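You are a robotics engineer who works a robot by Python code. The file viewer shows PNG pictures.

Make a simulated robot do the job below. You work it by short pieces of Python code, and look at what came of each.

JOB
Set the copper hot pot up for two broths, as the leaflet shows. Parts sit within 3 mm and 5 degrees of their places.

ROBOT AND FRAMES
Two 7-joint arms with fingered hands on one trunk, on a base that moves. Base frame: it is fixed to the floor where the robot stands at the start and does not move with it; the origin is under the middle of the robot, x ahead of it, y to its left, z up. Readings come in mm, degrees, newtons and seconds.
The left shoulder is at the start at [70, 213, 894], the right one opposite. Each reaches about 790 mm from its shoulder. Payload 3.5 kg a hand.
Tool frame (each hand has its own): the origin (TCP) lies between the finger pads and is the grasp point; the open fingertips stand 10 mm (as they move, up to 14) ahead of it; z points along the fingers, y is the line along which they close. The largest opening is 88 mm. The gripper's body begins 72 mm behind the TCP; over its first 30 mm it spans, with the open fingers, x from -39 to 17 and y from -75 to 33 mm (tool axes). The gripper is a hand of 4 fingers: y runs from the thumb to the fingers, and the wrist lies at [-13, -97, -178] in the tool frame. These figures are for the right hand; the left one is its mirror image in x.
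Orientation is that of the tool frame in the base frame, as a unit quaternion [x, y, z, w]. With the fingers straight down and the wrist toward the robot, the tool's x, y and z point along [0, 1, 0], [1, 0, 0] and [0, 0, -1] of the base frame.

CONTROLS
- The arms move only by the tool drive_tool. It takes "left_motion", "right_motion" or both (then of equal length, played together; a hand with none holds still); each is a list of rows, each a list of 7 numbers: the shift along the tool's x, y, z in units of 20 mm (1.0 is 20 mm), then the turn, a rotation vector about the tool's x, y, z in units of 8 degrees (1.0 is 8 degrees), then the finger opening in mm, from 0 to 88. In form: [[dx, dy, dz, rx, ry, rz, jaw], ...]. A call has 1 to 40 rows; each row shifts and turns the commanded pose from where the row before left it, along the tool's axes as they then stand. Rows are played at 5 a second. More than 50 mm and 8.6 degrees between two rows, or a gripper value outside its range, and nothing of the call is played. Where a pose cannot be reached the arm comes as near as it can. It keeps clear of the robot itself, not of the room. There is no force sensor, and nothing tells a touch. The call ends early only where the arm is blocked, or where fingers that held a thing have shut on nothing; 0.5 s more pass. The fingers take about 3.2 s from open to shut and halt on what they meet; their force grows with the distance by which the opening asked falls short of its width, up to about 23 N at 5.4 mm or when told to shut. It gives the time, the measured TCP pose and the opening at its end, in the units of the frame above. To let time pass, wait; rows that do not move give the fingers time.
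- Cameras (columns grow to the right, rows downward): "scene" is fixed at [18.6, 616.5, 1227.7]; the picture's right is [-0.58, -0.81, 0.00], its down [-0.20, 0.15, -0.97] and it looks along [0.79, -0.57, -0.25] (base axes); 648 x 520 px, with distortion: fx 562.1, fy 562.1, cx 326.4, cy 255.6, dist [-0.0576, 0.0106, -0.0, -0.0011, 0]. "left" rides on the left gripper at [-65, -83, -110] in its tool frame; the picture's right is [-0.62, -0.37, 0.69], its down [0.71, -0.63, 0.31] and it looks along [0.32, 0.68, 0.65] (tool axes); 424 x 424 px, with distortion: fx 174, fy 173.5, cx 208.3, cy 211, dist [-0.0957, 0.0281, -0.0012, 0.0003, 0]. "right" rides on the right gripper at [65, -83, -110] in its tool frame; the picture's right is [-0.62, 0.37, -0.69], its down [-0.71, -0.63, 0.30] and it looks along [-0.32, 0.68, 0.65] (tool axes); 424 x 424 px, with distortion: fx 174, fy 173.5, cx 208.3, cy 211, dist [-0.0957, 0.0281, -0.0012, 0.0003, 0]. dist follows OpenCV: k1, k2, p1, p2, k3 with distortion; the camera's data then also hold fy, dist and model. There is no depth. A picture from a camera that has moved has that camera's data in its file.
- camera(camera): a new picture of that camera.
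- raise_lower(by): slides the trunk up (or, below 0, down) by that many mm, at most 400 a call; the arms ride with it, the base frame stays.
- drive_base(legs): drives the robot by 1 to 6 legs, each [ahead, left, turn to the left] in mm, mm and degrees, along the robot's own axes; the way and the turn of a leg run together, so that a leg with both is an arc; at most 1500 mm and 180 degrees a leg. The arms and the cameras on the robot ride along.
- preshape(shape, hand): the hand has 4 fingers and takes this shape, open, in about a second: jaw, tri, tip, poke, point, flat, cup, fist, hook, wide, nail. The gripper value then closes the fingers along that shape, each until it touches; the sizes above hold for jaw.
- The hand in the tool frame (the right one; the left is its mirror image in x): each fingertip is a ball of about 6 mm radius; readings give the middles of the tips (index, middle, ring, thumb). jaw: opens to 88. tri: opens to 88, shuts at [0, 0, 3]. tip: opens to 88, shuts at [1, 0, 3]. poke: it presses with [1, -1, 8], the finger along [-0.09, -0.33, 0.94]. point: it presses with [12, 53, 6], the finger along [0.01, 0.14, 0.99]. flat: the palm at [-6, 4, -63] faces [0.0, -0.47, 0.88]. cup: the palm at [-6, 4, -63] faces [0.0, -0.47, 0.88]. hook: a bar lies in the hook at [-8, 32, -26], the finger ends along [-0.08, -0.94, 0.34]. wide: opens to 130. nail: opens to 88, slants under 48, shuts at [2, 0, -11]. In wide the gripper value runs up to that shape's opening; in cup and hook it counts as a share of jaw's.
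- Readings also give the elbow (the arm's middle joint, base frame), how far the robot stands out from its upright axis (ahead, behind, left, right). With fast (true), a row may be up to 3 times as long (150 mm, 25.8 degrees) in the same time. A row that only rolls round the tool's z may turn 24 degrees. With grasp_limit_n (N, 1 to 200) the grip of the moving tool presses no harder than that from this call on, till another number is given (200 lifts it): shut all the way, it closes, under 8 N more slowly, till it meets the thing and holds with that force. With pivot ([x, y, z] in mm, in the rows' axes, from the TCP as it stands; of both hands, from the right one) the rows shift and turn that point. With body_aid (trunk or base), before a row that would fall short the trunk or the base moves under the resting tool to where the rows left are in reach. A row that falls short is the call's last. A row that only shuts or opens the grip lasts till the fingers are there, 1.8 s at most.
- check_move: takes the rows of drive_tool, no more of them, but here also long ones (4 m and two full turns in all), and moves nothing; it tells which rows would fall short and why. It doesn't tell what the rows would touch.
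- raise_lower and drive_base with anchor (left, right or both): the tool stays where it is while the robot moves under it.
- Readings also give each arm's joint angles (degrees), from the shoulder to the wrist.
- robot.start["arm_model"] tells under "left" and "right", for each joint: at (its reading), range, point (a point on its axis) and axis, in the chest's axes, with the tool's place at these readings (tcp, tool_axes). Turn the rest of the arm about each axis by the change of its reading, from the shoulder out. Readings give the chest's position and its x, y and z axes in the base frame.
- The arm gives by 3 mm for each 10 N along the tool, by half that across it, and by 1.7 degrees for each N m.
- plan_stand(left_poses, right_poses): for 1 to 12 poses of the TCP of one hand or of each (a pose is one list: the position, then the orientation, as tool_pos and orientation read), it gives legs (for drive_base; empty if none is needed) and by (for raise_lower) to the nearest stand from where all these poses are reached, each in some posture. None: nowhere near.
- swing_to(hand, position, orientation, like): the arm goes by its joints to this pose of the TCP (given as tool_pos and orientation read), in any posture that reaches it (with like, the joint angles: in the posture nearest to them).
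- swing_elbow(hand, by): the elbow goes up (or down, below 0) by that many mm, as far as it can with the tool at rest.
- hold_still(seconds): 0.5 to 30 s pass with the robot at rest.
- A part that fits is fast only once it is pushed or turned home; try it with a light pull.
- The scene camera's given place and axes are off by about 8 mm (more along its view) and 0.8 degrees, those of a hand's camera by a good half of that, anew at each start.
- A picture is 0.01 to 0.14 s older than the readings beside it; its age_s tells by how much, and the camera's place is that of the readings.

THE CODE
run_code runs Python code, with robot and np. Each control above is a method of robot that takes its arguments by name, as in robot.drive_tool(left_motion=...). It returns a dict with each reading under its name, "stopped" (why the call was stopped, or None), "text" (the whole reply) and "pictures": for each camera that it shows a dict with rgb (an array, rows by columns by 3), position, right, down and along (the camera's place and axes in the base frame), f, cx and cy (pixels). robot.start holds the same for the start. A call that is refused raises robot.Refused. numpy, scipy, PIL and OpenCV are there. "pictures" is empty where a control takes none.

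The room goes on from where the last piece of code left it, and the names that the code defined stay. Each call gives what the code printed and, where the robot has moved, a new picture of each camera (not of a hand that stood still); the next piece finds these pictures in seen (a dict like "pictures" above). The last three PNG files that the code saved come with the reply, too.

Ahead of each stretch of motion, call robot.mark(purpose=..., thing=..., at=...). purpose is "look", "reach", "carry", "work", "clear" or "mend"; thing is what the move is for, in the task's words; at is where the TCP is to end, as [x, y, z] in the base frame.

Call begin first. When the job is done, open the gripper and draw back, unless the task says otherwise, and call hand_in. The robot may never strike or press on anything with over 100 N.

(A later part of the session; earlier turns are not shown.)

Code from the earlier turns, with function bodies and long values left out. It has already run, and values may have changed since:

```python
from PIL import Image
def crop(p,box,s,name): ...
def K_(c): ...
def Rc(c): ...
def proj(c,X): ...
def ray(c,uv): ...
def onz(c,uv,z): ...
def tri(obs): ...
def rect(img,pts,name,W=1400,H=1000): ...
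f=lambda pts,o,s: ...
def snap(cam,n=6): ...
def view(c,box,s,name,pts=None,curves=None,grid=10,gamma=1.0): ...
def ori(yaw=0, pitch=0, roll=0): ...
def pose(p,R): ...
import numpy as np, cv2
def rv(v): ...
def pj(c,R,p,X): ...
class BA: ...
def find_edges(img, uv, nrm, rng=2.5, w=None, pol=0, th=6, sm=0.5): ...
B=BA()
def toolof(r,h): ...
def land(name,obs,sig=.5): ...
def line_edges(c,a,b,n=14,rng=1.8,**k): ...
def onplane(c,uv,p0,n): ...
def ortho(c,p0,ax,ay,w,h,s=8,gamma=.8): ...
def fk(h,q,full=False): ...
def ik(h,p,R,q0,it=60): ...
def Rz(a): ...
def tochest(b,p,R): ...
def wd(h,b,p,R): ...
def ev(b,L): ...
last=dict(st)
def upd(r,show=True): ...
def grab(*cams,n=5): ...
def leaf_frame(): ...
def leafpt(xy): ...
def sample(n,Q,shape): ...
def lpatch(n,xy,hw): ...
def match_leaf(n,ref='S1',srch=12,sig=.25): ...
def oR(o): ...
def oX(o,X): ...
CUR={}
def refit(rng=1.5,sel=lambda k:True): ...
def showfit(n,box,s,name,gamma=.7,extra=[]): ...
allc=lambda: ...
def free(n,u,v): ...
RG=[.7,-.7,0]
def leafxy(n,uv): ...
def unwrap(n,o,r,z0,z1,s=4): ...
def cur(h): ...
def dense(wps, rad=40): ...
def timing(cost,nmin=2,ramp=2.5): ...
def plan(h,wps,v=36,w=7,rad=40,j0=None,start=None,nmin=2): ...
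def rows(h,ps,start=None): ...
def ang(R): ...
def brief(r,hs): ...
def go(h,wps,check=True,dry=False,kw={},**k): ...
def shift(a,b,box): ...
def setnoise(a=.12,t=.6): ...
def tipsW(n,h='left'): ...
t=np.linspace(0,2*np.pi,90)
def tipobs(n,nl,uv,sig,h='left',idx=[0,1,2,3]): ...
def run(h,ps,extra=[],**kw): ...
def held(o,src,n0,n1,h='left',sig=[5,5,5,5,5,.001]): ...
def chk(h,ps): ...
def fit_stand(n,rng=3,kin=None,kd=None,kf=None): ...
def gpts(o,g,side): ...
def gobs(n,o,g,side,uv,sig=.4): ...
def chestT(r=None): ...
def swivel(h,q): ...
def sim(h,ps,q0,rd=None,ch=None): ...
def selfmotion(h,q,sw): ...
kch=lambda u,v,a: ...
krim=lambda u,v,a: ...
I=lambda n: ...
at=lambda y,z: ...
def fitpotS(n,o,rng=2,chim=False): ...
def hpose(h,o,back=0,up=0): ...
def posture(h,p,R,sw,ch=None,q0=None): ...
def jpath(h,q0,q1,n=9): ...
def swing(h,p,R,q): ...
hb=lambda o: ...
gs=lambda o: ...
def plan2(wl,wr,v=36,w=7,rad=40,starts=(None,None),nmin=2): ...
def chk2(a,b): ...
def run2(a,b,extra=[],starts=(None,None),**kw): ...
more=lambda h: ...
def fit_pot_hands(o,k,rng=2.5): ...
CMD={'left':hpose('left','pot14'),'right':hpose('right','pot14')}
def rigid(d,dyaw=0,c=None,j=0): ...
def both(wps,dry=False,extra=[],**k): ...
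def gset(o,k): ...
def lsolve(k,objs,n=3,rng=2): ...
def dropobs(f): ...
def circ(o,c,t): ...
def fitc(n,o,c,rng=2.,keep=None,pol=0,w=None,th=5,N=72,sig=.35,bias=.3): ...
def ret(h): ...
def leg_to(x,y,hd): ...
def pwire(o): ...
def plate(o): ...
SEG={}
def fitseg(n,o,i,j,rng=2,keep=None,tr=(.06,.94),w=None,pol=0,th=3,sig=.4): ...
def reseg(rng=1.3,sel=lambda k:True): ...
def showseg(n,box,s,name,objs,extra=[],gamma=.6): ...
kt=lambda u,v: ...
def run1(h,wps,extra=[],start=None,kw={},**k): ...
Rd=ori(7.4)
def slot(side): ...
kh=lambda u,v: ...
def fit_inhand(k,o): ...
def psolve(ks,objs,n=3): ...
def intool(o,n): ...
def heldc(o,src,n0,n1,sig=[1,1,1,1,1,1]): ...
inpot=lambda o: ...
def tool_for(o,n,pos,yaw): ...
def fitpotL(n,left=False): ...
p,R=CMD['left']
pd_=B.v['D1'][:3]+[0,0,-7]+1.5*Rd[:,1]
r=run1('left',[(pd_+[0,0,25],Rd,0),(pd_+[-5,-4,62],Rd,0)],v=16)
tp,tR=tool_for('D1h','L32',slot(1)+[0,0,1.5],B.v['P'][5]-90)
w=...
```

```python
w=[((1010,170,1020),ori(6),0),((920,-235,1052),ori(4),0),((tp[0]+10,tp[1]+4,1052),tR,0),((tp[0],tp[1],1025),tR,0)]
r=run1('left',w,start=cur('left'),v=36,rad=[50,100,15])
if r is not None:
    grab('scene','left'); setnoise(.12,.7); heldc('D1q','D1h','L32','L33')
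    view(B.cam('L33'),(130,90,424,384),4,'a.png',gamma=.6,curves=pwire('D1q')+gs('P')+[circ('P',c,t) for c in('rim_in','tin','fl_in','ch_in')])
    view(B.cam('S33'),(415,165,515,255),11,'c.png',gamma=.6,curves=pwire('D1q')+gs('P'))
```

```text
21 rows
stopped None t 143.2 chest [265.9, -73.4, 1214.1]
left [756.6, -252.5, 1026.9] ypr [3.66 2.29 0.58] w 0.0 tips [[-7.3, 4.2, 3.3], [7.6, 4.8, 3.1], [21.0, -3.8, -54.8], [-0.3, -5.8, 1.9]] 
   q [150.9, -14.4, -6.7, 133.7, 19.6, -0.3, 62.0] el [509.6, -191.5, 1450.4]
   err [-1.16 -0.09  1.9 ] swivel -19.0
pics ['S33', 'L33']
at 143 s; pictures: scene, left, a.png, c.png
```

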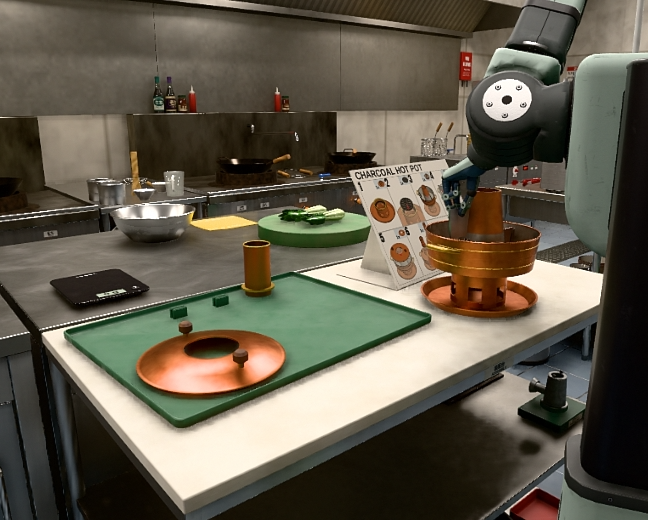

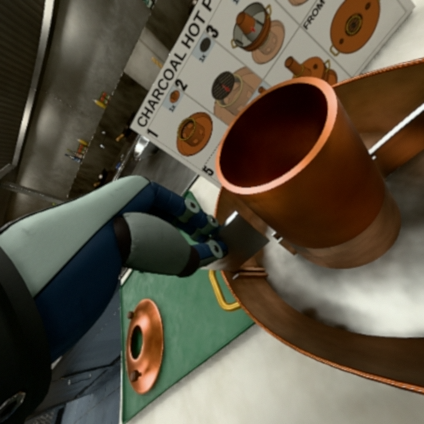

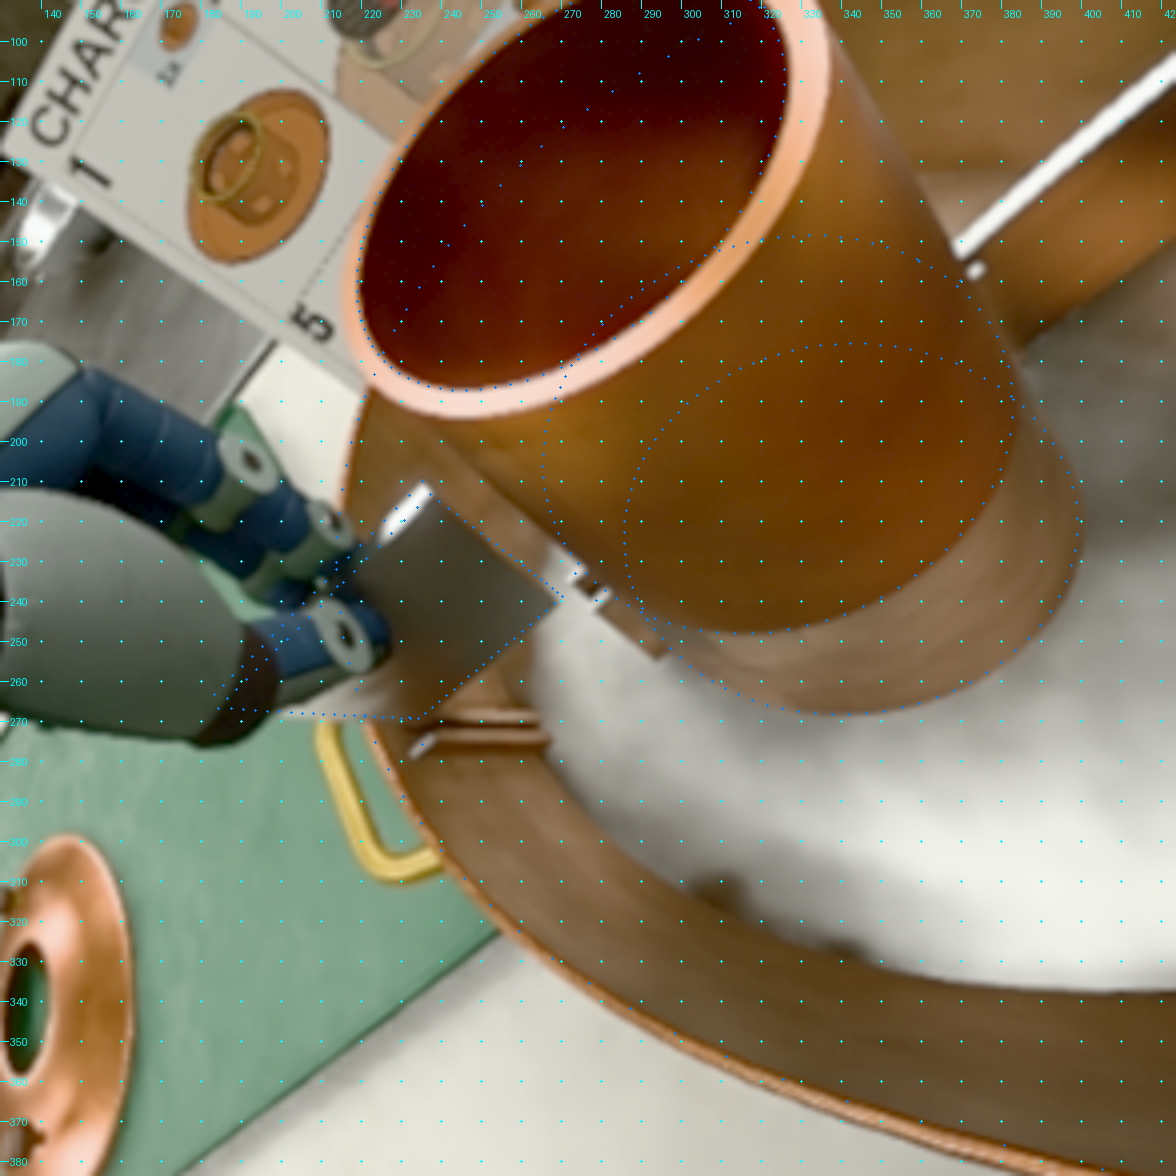

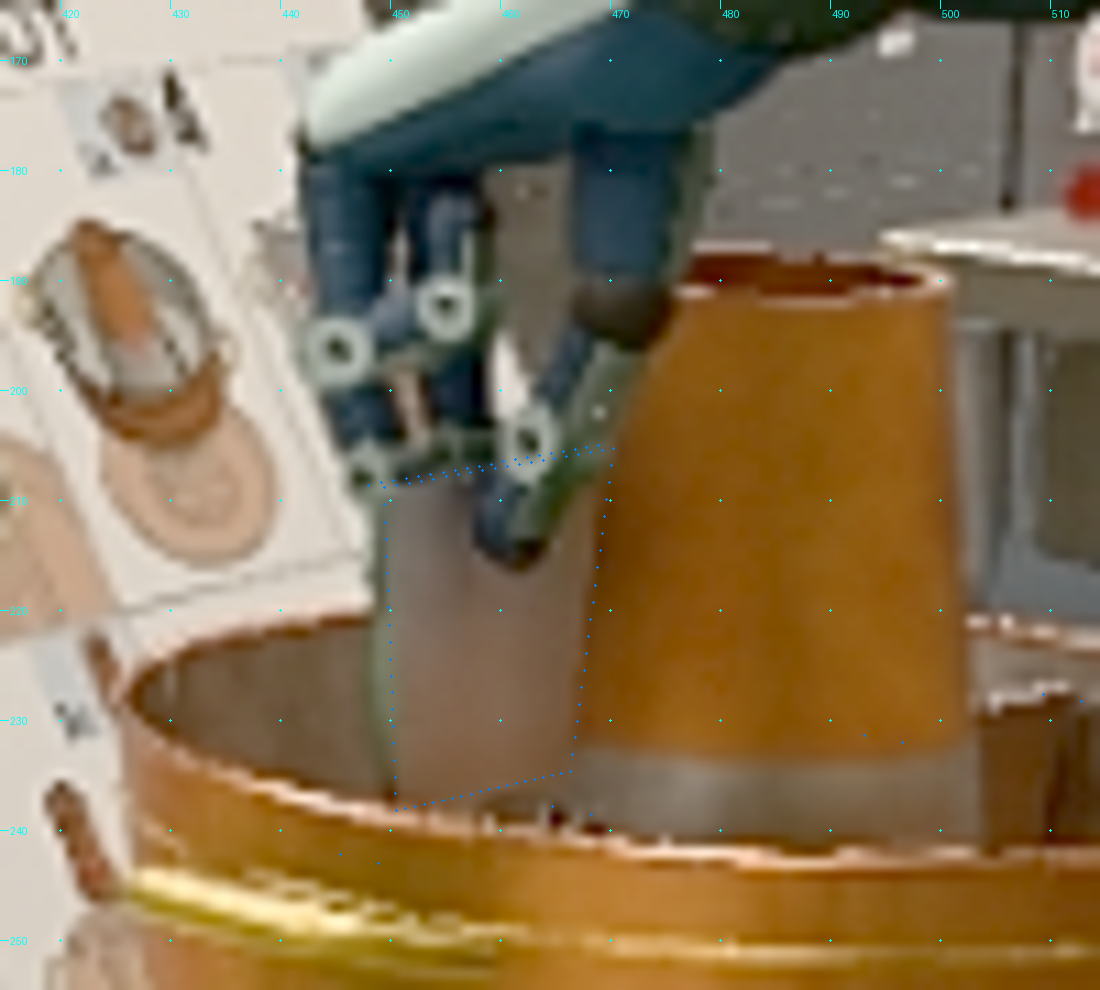

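```python
def fitpotL2(n):
    fitc(n,'P','ch_in',pol=1,rng=3,sig=.7); fitc(n,'P','fl_in',pol=1,rng=2.5,keep=lambda u,v,a:(abs(a)<50),N=100,sig=.5); fitc(n,'P','tin',pol=1,w=[0,0,1],rng=2.5,keep=lambda u,v,a:(abs(a)<55),N=100,th=2,sig=.5)
    fitc(n,'P','rim_in',pol=1,rng=2,w=[1,0,0],keep=lambda u,v,a:(v>290),N=160,th=3,sig=.5); fitc(n,'lid','lid_out',pol=-1,w=RG,rng=2.5,N=100,sig=.6,keep=lambda u,v,a:abs(a)<110)
fitpotL2('L33'); psolve([33],[]); heldc('D1q','D1h','L32','L33')
fitseg('L33','D1q',2,3,pol=1,w=[1,0,0],keep=lambda u,v:u>248); fitseg('L33','D1q',1,2,pol=1,w=[1,0,0]); fitseg('L33','D1q',0,1,pol=1,keep=lambda u,v:u>228); fitseg('L33','D1q',4,5,pol=-1,keep=lambda u,v:u>226)
fitseg('S33','D1q',1,2,pol=-1,w=[0,0,1],keep=lambda u,v:(v>212)&(v<232),sig=.6,rng=1.5); fitseg('S33','D1q',3,0,pol=-1,w=RG,sig=.8,rng=1.5,th=2)
psolve([33],['D1q'],1); print(inpot('D1q'))
tp,tR=tool_for('D1q','L33',slot(1)+[0,0,1.5],B.v['P'][5]-90); print(tp,ang(tR),tp-B.tool('L33')[0])
if np.abs(inpot('D1q')[:,1]).max()<4:
    r=run1('left',[(tp+[0,0,59],tR,0),(tp+[0,0,27],tR,0)],start=B.tool('L33'),v=8,w=2,rad=4)
    grab('scene','left'); setnoise(.12,.7); fitpotL2('L34'); psolve([34],[]); heldc('D1r','D1q','L33','L34'); print(inpot('D1r'))
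    showseg('L34',(170,170,320,320),7,'a.png',['D1r'],extra=gs('P')); showseg('S34',(425,170,510,250),11,'c.png',['D1r'])
```

```text
n_L33 [ 0.08 -0.01  0.01  0.55  0.46 -0.31] +- [0.03 0.08 0.03 0.14 0.06 0.15]
D1q [ 755.75 -252.66 1034.88    1.31    1.01    3.76] +- [0.34 0.21 0.41 0.26 0.24 0.47]
n_L33 [ 0.07 -0.02  0.02  0.56  0.45 -0.31] +- [0.03 0.08 0.03 0.14 0.06 0.14]
[[112.36   0.87 -27.6 ]
 [ 46.26  -0.55 -29.16]
 [ 55.39   0.61 -89.39]
 [106.03   1.71 -88.2 ]]
[ 757.39 -250.55  960.84] [ 2.43  3.23 -0.72] [  0.24   1.49 -65.75]
8 rows
stopped None t 145.7 chest [265.0, -72.8, 1214.6]
left [755.3, -250.4, 985.8] ypr [ 2.33  3.47 -0.8 ] w 0.0 tips [[-7.8, 4.0, 2.9], [7.6, 4.8, 3.1], [21.0, -3.8, -54.8], [1.2, -6.0, 1.5]] 
   q [143.2, -8.1, -1.5, 134.6, 29.0, 9.8, 66.2] el [552.5, -209.6, 1434.4]
   err [-2.09  0.15 -2.04] swivel -13.0
pics ['S34', 'L34']
n_L34 [0.04 0.05 0.09 0.62 0.53 0.05] +- [0.03 0.08 0.03 0.1  0.07 0.07]
[[ 115.19    1.13  -67.43]
 [  49.06    1.14  -67.35]
 [  56.71    0.93 -127.8 ]
 [ 107.38    0.92 -127.86]]
at 146 s; pictures: scene, left, a.png, c.png
```

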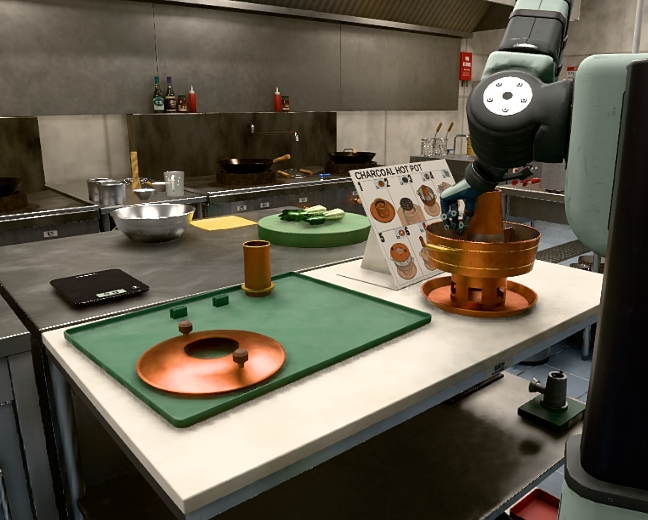

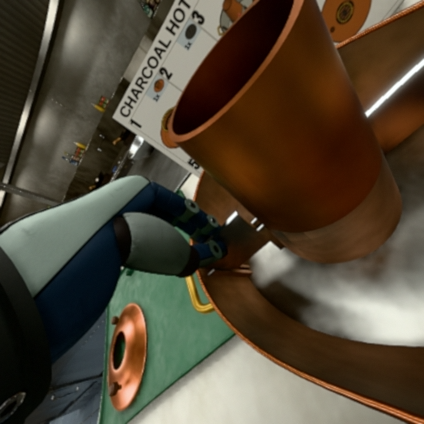

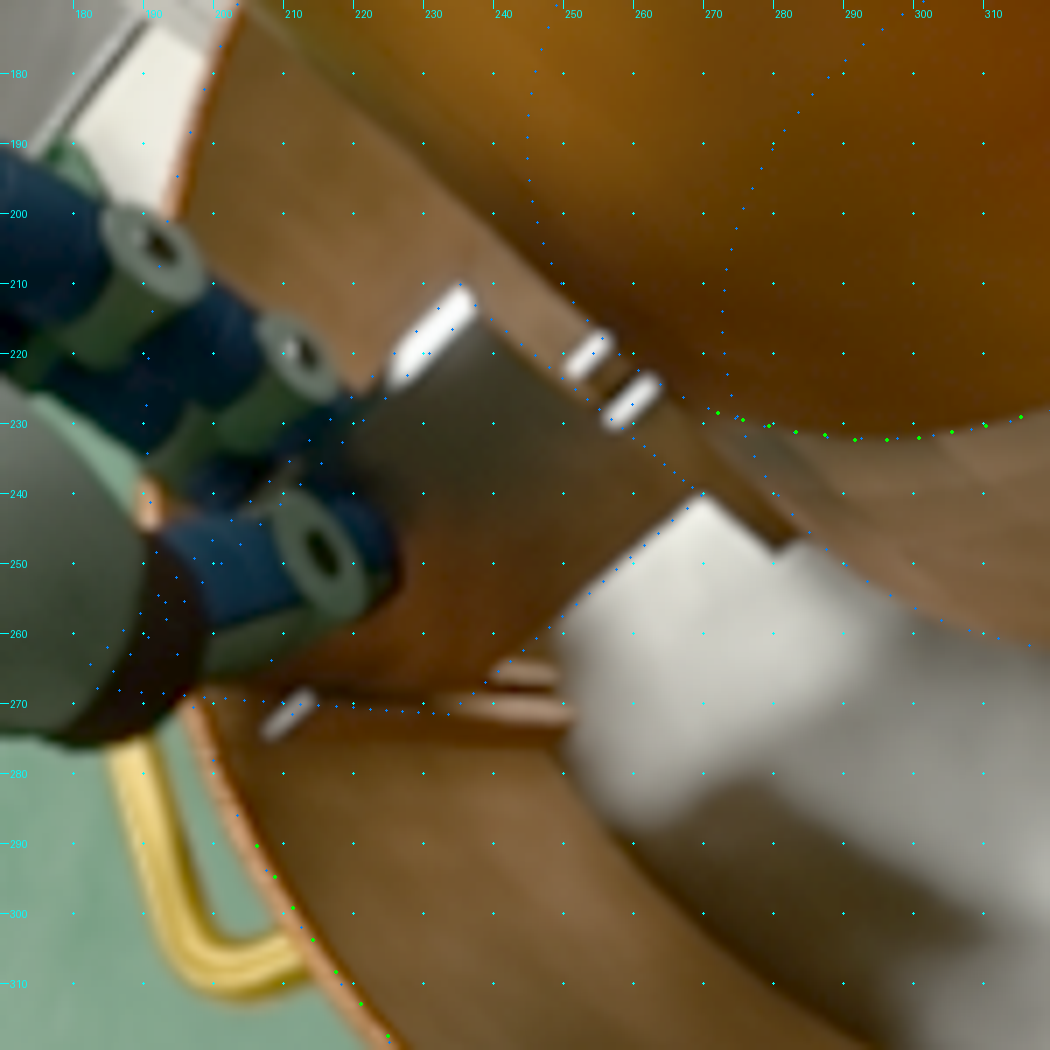

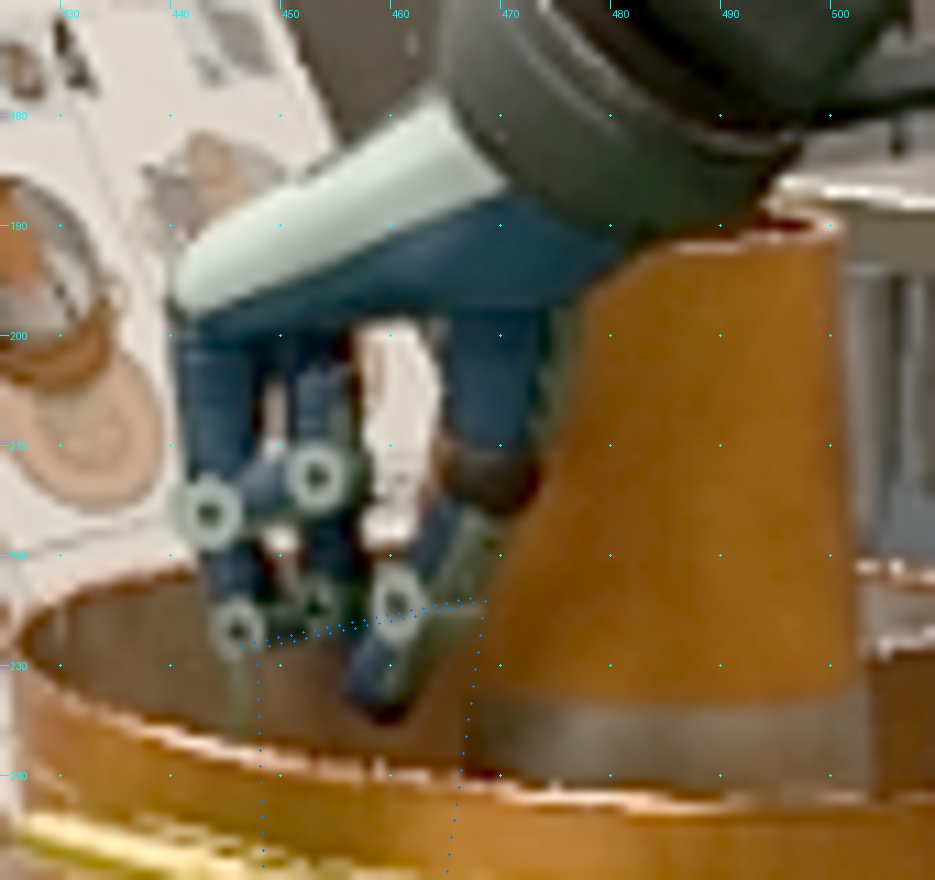

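```python
p,R=CMD['left']
r=run1('left',[(p+[1.0,-1.1,-27.8],R,0)],v=8)
grab('scene','left'); setnoise(.12,.7); fitpotL2('L35'); CUR.pop(('L35','P','ch_in')); B.obs.pop(('Pch_in','L35')); psolve([35],[]); heldc('D1s','D1q','L33','L35'); print(inpot('D1s'))
showseg('L35',(170,170,320,320),7,'a.png',['D1s'],extra=gs('P'))
print(shift(I('S22'),I('S35'),(425,244,470,275)))
```

```text
6 rows
stopped None t 147.3 chest [264.3, -73.7, 1214.0]
left [757.5, -251.7, 963.4] ypr [ 2.32  3.87 -0.89] w 0.0 tips [[-6.1, 4.2, 2.2], [8.5, 4.2, 2.7], [21.0, -3.8, -54.8], [1.8, -5.6, 2.1]] 
   q [137.2, -8.4, -1.8, 132.7, 29.8, 12.9, 68.9] el [561.4, -228.2, 1409.4]
   err [-0.89 -0.05  3.36] swivel -14.0
pics ['S35', 'L35']
n_L35 [ 0.12  0.    0.13 -0.35  0.58  0.9 ] +- [0.03 0.09 0.03 0.09 0.08 0.19]
[[ 114.15    0.18  -91.74]
 [  48.02    0.08  -91.58]
 [  55.6    -0.47 -152.04]
 [ 106.26   -0.39 -152.17]]
(array([-0.12,  0.03], dtype=float32), 0.993)
at 147 s; pictures: scene, left, a.png
```

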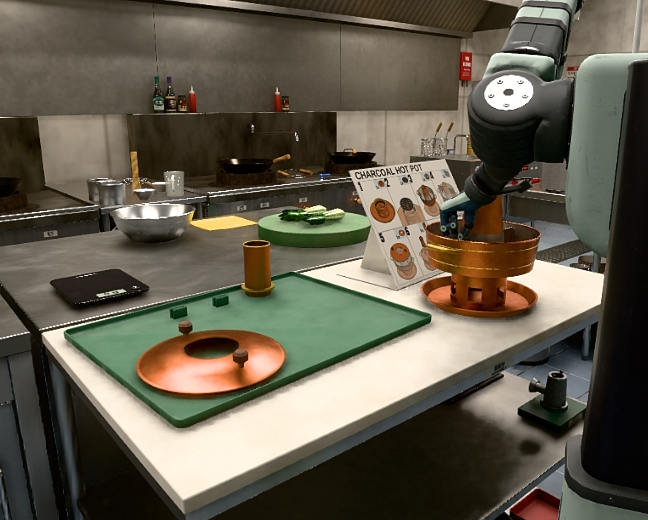

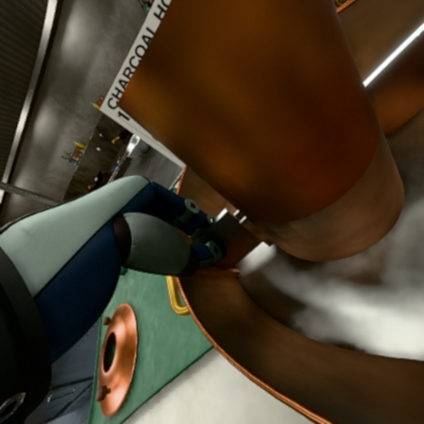

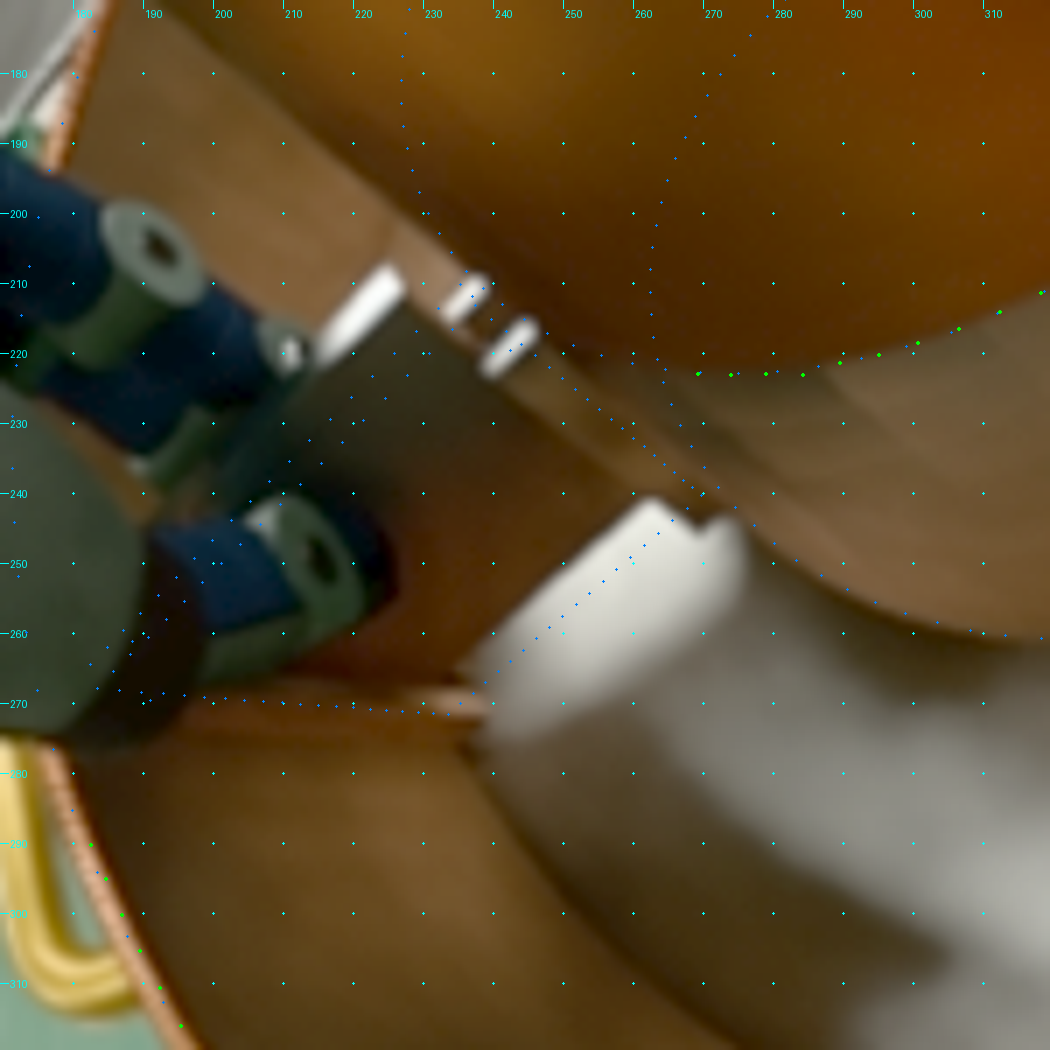

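```python
B.add('D1s',B.v['D1s']+[0,0,11,0,0,0],[3,3,5,5,4,4])
fitseg('L35','D1s',2,3,pol=1,w=[1,0,0],keep=lambda u,v:(u>238)&(u<261),rng=3); fitseg('L35','D1s',1,2,pol=1,w=[1,0,0],keep=lambda u,v:u<237,rng=3); fitseg('L35','D1s',0,1,pol=1,keep=lambda u,v:u>216,rng=3,tr=(.6,.98)); fitseg('L35','D1s',4,5,pol=-1,keep=lambda u,v:u>214,rng=3,tr=(.6,.98))
B.pt('corner','L35',['D1s','pl'],lambda:plate('D1s')[[1,5]],[(227.8,210.8),(224.8,206.8)],.5)
psolve([35],['D1s'],2); print(inpot('D1s'))
def ribs(o,side):
    out=[]
    for r0,r1,s in((46.3,53.5,1),(116,107.5,-1)):
        for y in(-4.5,4.5):
            a=np.linspace(0,1,12)[:,None]; out.append(oX(o,np.array([side*r1,y,-97.2])+a*[side*s*7.3,0,-58]))
    return out
showseg('L35',(175,190,285,290),10,'a.png',['D1s'],extra=gs('P'),gamma=.45); showseg('S35',(430,205,490,255),18,'c.png',['D1s'],extra=gs('P'),gamma=.5)
Ro=oR('pot14'); ims=[]
for n,o,sd in(('L15','pot14',1),('R15','pot14',-1),('R18','pot18',-1),('L18','pot18',1)):
    Ro=oR(o); up=Ro@[-sd*.125,0,1]; ims.append(np.array(ortho(B.cam(n),oX(o,[sd*57.2,0,-126])[0],Ro[:,1],up,26,76,12,gamma=.6)))
for n,o,sd in(('L34','P',1),):
    Ro=oR(o); up=Ro@[sd*.125,0,1]; ims.append(np.array(ortho(B.cam(n),oX(o,[sd*104,0,-126])[0],Ro[:,1],up,26,76,12,gamma=.6)))
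Image.fromarray(np.hstack(ims)).save('b.png')
```

```text
D1s [ 752.7  -249.94  984.56    1.37   -1.02    3.02] +- [1.83 0.76 1.92 1.66 0.79 1.19]
n_L35 [ 0.13  0.01  0.12 -0.35  0.58  0.89] +- [0.03 0.09 0.03 0.09 0.08 0.19]
[[ 115.2     3.39  -77.95]
 [  49.09    2.79  -79.45]
 [  58.2     1.71 -139.69]
 [ 108.85    2.17 -138.54]]
at 147 s; pictures: a.png, c.png, b.png
```

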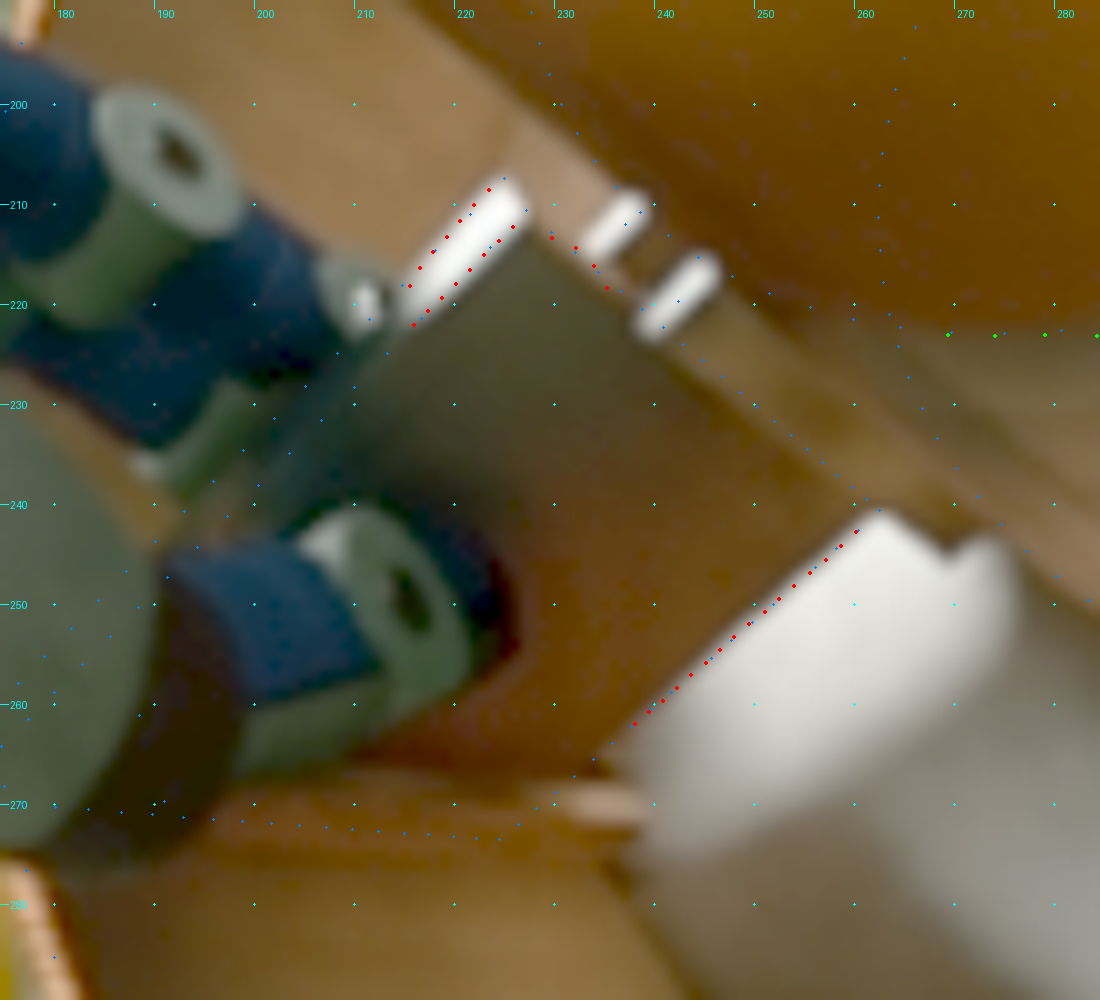

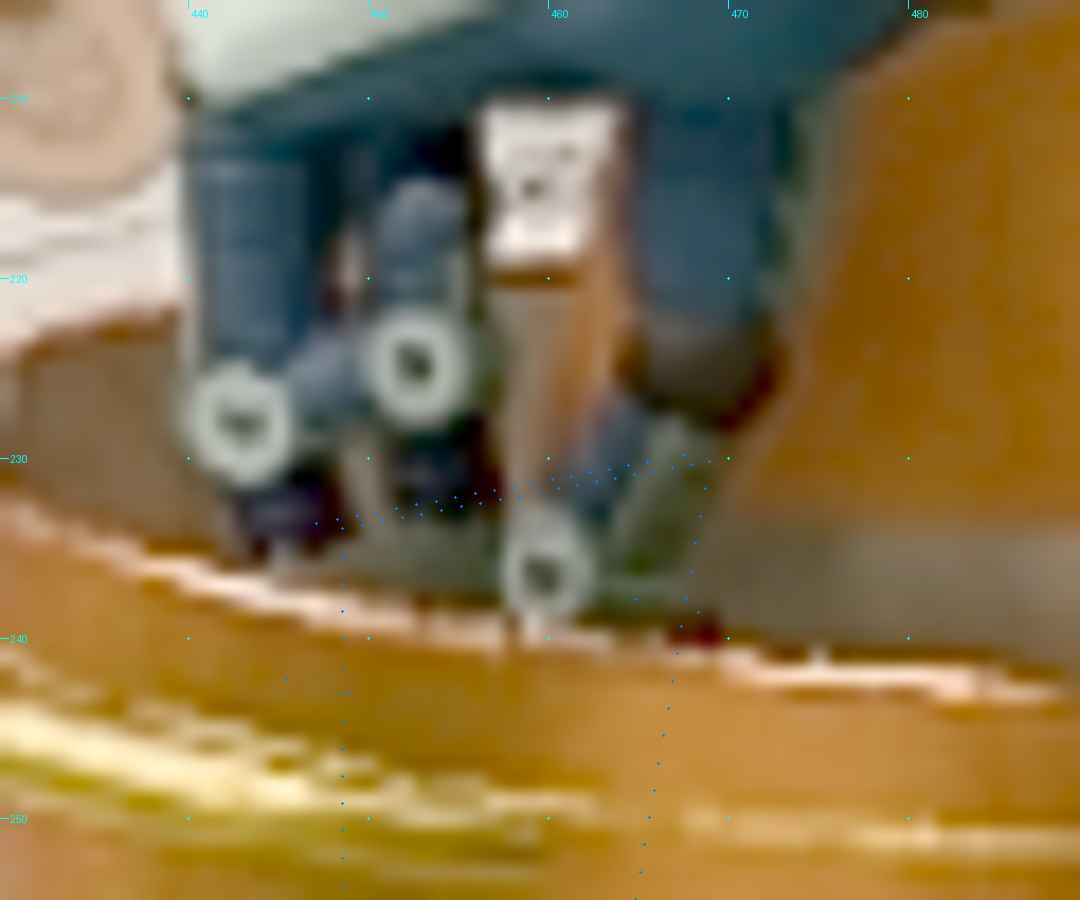

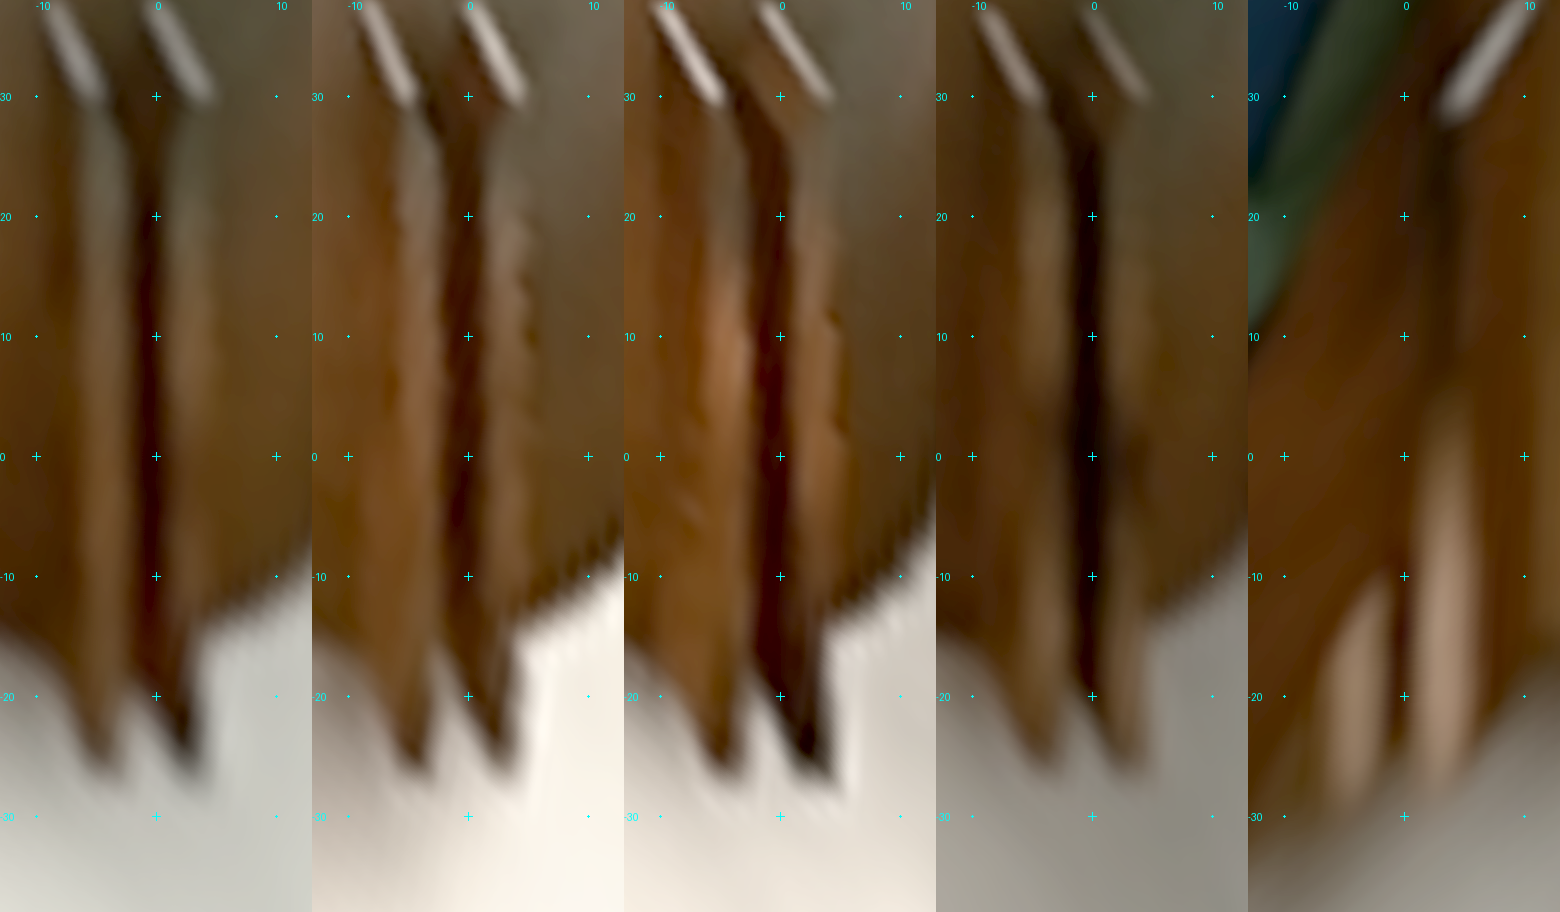

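```python
p,R=CMD['left']
robot.mark(purpose='mend',thing='second divider',at=[float(p[0]),float(p[1]),961.])
run('left',[],[15])
r=run1('left',[(p+[-.3,1.5,17],ori(2.5,2.5,0),15)],v=10)
grab('scene','left'); setnoise(.12,.7); fitpotL2('L36'); psolve([36],[])
B.add('D1t',B.v['D1s'].copy(),[3,3,5,5,4,4])
showseg('L36',(175,190,295,290),9,'a.png',['D1t'],extra=gs('P'),gamma=.45); view(B.cam('S36'),(430,205,490,255),18,'c.png',gamma=.5,pts=B.proj('S36',plate('D1t')[[0,1,4,5]]))
```

```text
1 rows
stopped None t 148.6 chest [266.1, -72.9, 1213.5]
left [757.9, -252.2, 960.4] ypr [ 2.33  3.47 -0.8 ] w 15.9 tips [[-7.0, 12.9, 2.9], [7.7, 12.7, 2.7], [21.3, -5.1, -48.2], [-0.3, -14.6, 2.3]] 
   q [136.7, -8.4, -1.8, 132.6, 29.7, 13.3, 69.0] el [563.9, -227.8, 1406.9]
4 rows
stopped None t 149.7 chest [265.9, -72.7, 1213.5]
left [757.9, -249.1, 976.4] ypr [ 2.18  2.67 -0.29] w 16.2 tips [[-7.1, 13.7, 3.4], [7.7, 12.7, 2.7], [20.6, -6.3, -47.1], [-0.3, -14.6, 2.3]] 
   q [140.9, -7.6, -2.0, 133.4, 28.7, 10.2, 65.7] el [562.2, -211.9, 1420.9]
   err [-0.19  1.05 -0.64] swivel -13.0
pics ['S36', 'L36']
n_L36 [ 0.02 -0.04  0.1  -0.44 -0.26 -0.06] +- [0.03 0.08 0.03 0.09 0.07 0.06]
at 150 s; pictures: scene, left, a.png, c.png
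```

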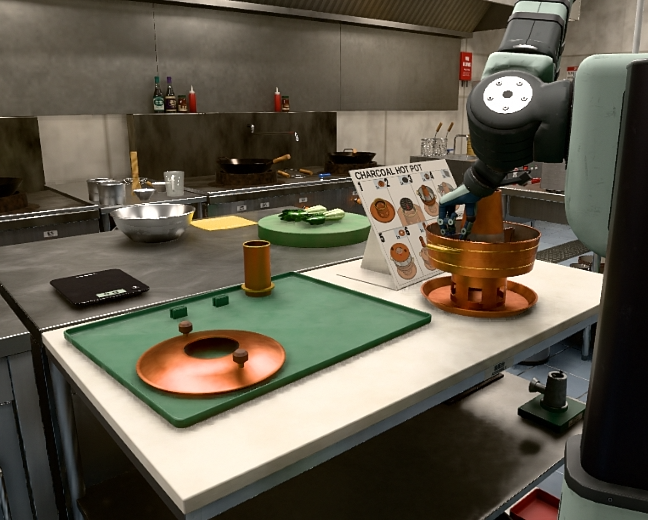

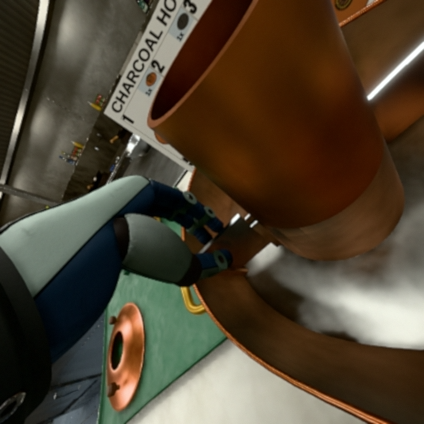

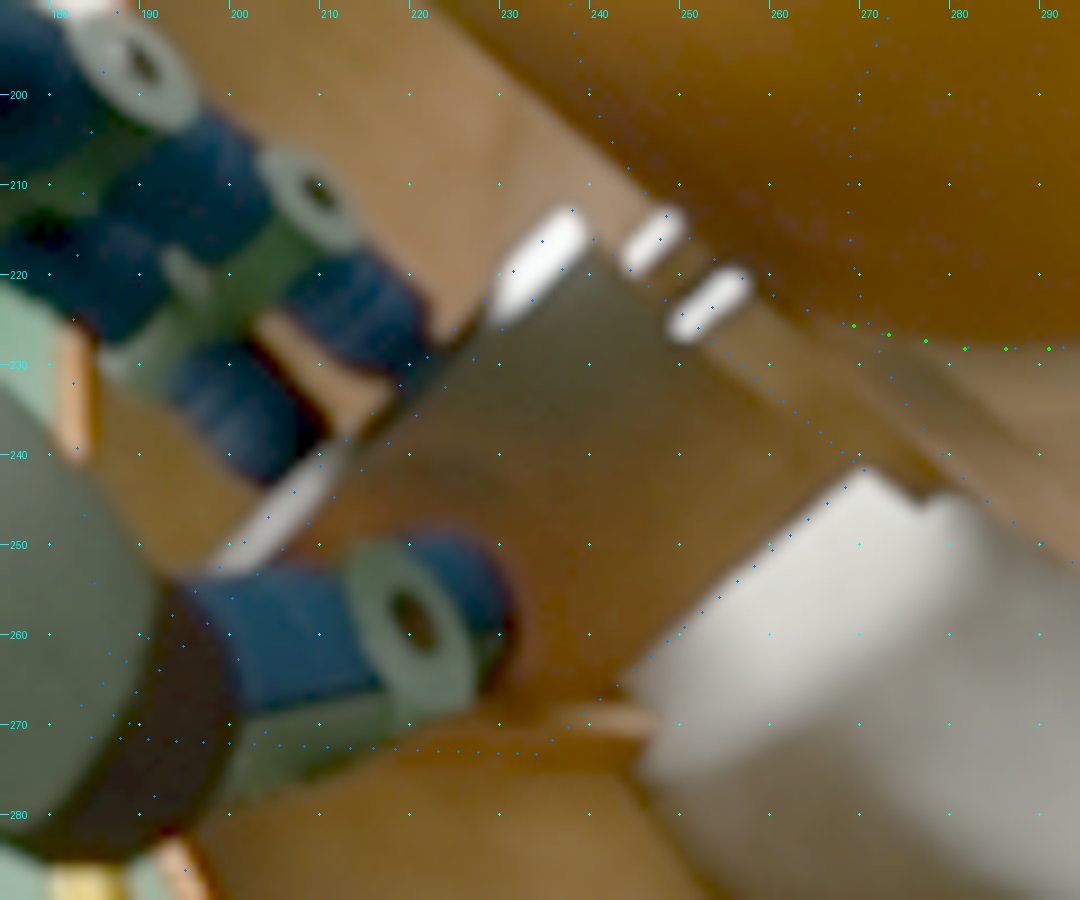

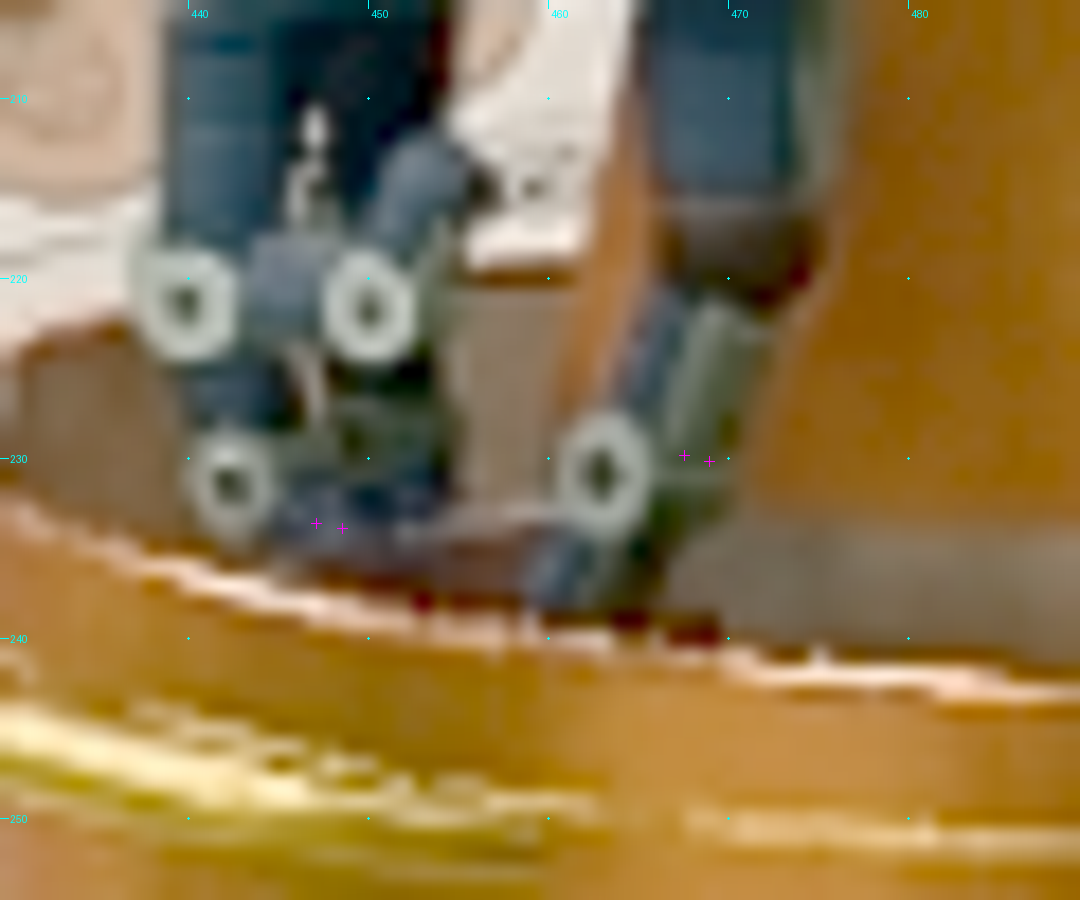

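```python
def topline(n,o,uvs,sig=.3):
    uvs=np.array(uvs,float)
    def f():
        V=plate(o); a,b=B.proj(n,[(V[0]+V[4])/2,(V[1]+V[5])/2]); d=(b-a)/np.linalg.norm(b-a); return ((uvs-a)@[d[1],-d[0]])/sig
    B.obs[(o+'top',n)]=(B.cdeps(n)+[o,'pl'],f)
g=I('S36').astype(float).mean(2); print(g[230:238,450:461].round())
pk=[]
for u in range(452,460):
    c=g[231:237,u]; i=c.argmax()
    if 0<i<5: pk.append((u,231+i+.5*(c[i-1]-c[i+1])/(c[i-1]-2*c[i]+c[i+1])))
print(pk); topline('S36','D1t',pk,.6)
fitseg('L36','D1t',2,3,pol=1,w=[1,0,0],keep=lambda u,v:(u>246)&(u<269),rng=3); fitseg('L36','D1t',1,2,pol=1,w=[1,0,0],keep=lambda u,v:u<247,rng=3)
fitseg('L36','D1t',0,1,pol=1,keep=lambda u,v:(u>231)|((u>203)&(u<212)),rng=3,tr=(.2,.98)); fitseg('L36','D1t',4,5,pol=-1,keep=lambda u,v:(u>229)|((u>199)&(u<209)),rng=3,tr=(.2,.98))
B.pt('corner','L36',['D1t','pl'],lambda:plate('D1t')[[1,5]],[(240.6,216),(237.7,212.3)],.5)
psolve([36],['D1t'],2); print(inpot('D1t'))
p,R=B.tool('L36'); print('pinch in pot',(p+R@[0,-1.3,2.5]-B.v['P'][:3])@oR('P'))
gobs('L36','P','gc',1,[(247,216),(253.6,223.2)]); gobs('L35','P','gc',1,[(236.2,211.9),(242.4,219.1)]); gobs('L34','P','gc',1,[(253.6,220.2),(259.6,226.9)])
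for n in('L34','L35','L36'): print(B.obs[('Pgc1',n)][1]()*.4)
print(B.proj('L34',gpts('P','gw',1)))
showseg('L36',(175,190,295,290),9,'a.png',['D1t'],extra=gs('P'),gamma=.45)
```

```text
[[12. 15. 15. 11.  2. 23. 55. 53. 51. 52. 38.]
 [16. 14. 10.  6.  1. 28. 61. 54. 50. 47. 38.]
 [ 3.  7. 18. 13.  6. 20. 51. 53. 60. 63. 52.]
 [ 7.  6. 14. 10. 23. 49. 66. 68. 88. 90. 84.]
 [19. 16. 43. 35. 42. 48. 49. 49. 39. 24. 27.]
 [21. 15. 23. 21. 20. 14. 16. 19. 21. 25. 33.]
 [16. 13. 11. 12. 17. 17. 19. 21. 21. 31. 45.]
 [11.  8.  9.  9. 15. 16. 18. 22. 23. 38. 32.]]
[(452, np.float64(234.1)), (453, np.float64(234.14347826086956)), (454, np.float64(233.9672131147541)), (455, np.float64(233.4468085106383)), (456, np.float64(232.95833333333334)), (457, np.float64(232.94761904761904)), (458, np.float64(232.86206896551724)), (459, np.float64(232.79136690647482))]
D1t [ 756.37 -248.66  981.38    2.82    0.73    3.5 ] +- [0.52 0.3  0.58 1.51 0.32 1.25]
n_L36 [ 0.02 -0.04  0.1  -0.45 -0.26 -0.06] +- [0.03 0.08 0.03 0.09 0.07 0.06]
[[ 116.28   -0.08  -80.25]
 [  50.24   -1.19  -83.52]
 [  60.93   -0.42 -143.5 ]
 [ 111.53    0.43 -141.  ]]
pinch in pot [ 82.51  -0.51 -89.49]
[ 0.79 -0.07  0.32  0.42]
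[0.88 0.08 0.05 0.59]
[0.99 0.17 0.08 0.47]
[[208.36 263.91]
 [211.4  271.7 ]]
at 150 s; pictures: a.png
```

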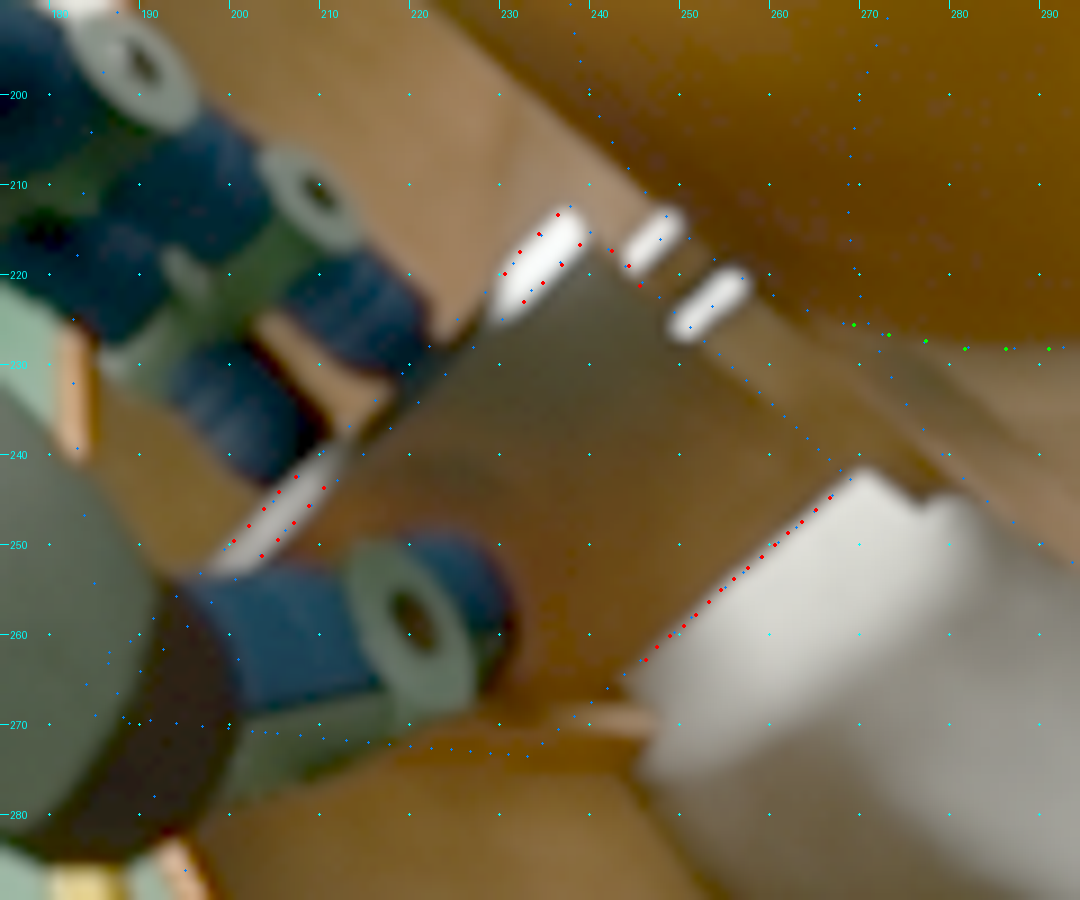

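```python
print(cur('left'), ang(cur('left')[1]))
print(CMD['left'])
import inspect
```

```text
(array([ 757.9, -249.1,  976.4]), array([[-0.04,  1.  ,  0.05],
       [ 1.  ,  0.04, -0.  ],
       [-0.01,  0.05, -1.  ]])) [ 2.18  2.67 -0.29]
(array([ 758.09, -250.15,  977.04]), array([[-0.04,  1.  ,  0.04],
       [ 1.  ,  0.04,  0.  ],
       [-0.  ,  0.04, -1.  ]]))
at 150 s; pictures: none, as the robot has not moved
```

```python
print(B.v['D1t'], B.v['pl']); print(inpot('D1t'))
print([k for k in SEG if k[0] in('L36','L35','L34','L33')])
c=B.pics['L36']['c']
view(c,(0,0,424,424),2.2,'a.png',grid=0,gamma=.7)
showseg('L36',(110,180,300,370),5.5,'b.png',['D1t'],extra=gs('P'))
view(c,(110,180,300,370),5.5,'c.png',grid=0,gamma=.6)
```

```text
[ 756.37 -248.66  981.38    2.82    0.73    3.5 ] [33.06 25.33 60.44  1.75 -0.01]
[[ 116.28   -0.08  -80.25]
 [  50.24   -1.19  -83.52]
 [  60.93   -0.42 -143.5 ]
 [ 111.53    0.43 -141.  ]]
[('L33', 'D1q', 2, 3), ('L33', 'D1q', 1, 2), ('L33', 'D1q', 0, 1), ('L33', 'D1q', 4, 5), ('L35', 'D1s', 2, 3), ('L35', 'D1s', 1, 2), ('L35', 'D1s', 0, 1), ('L35', 'D1s', 4, 5), ('L36', 'D1t', 2, 3), ('L36', 'D1t', 1, 2), ('L36', 'D1t', 0, 1), ('L36', 'D1t', 4, 5)]
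at 150 s; pictures: a.png, b.png, c.png
```

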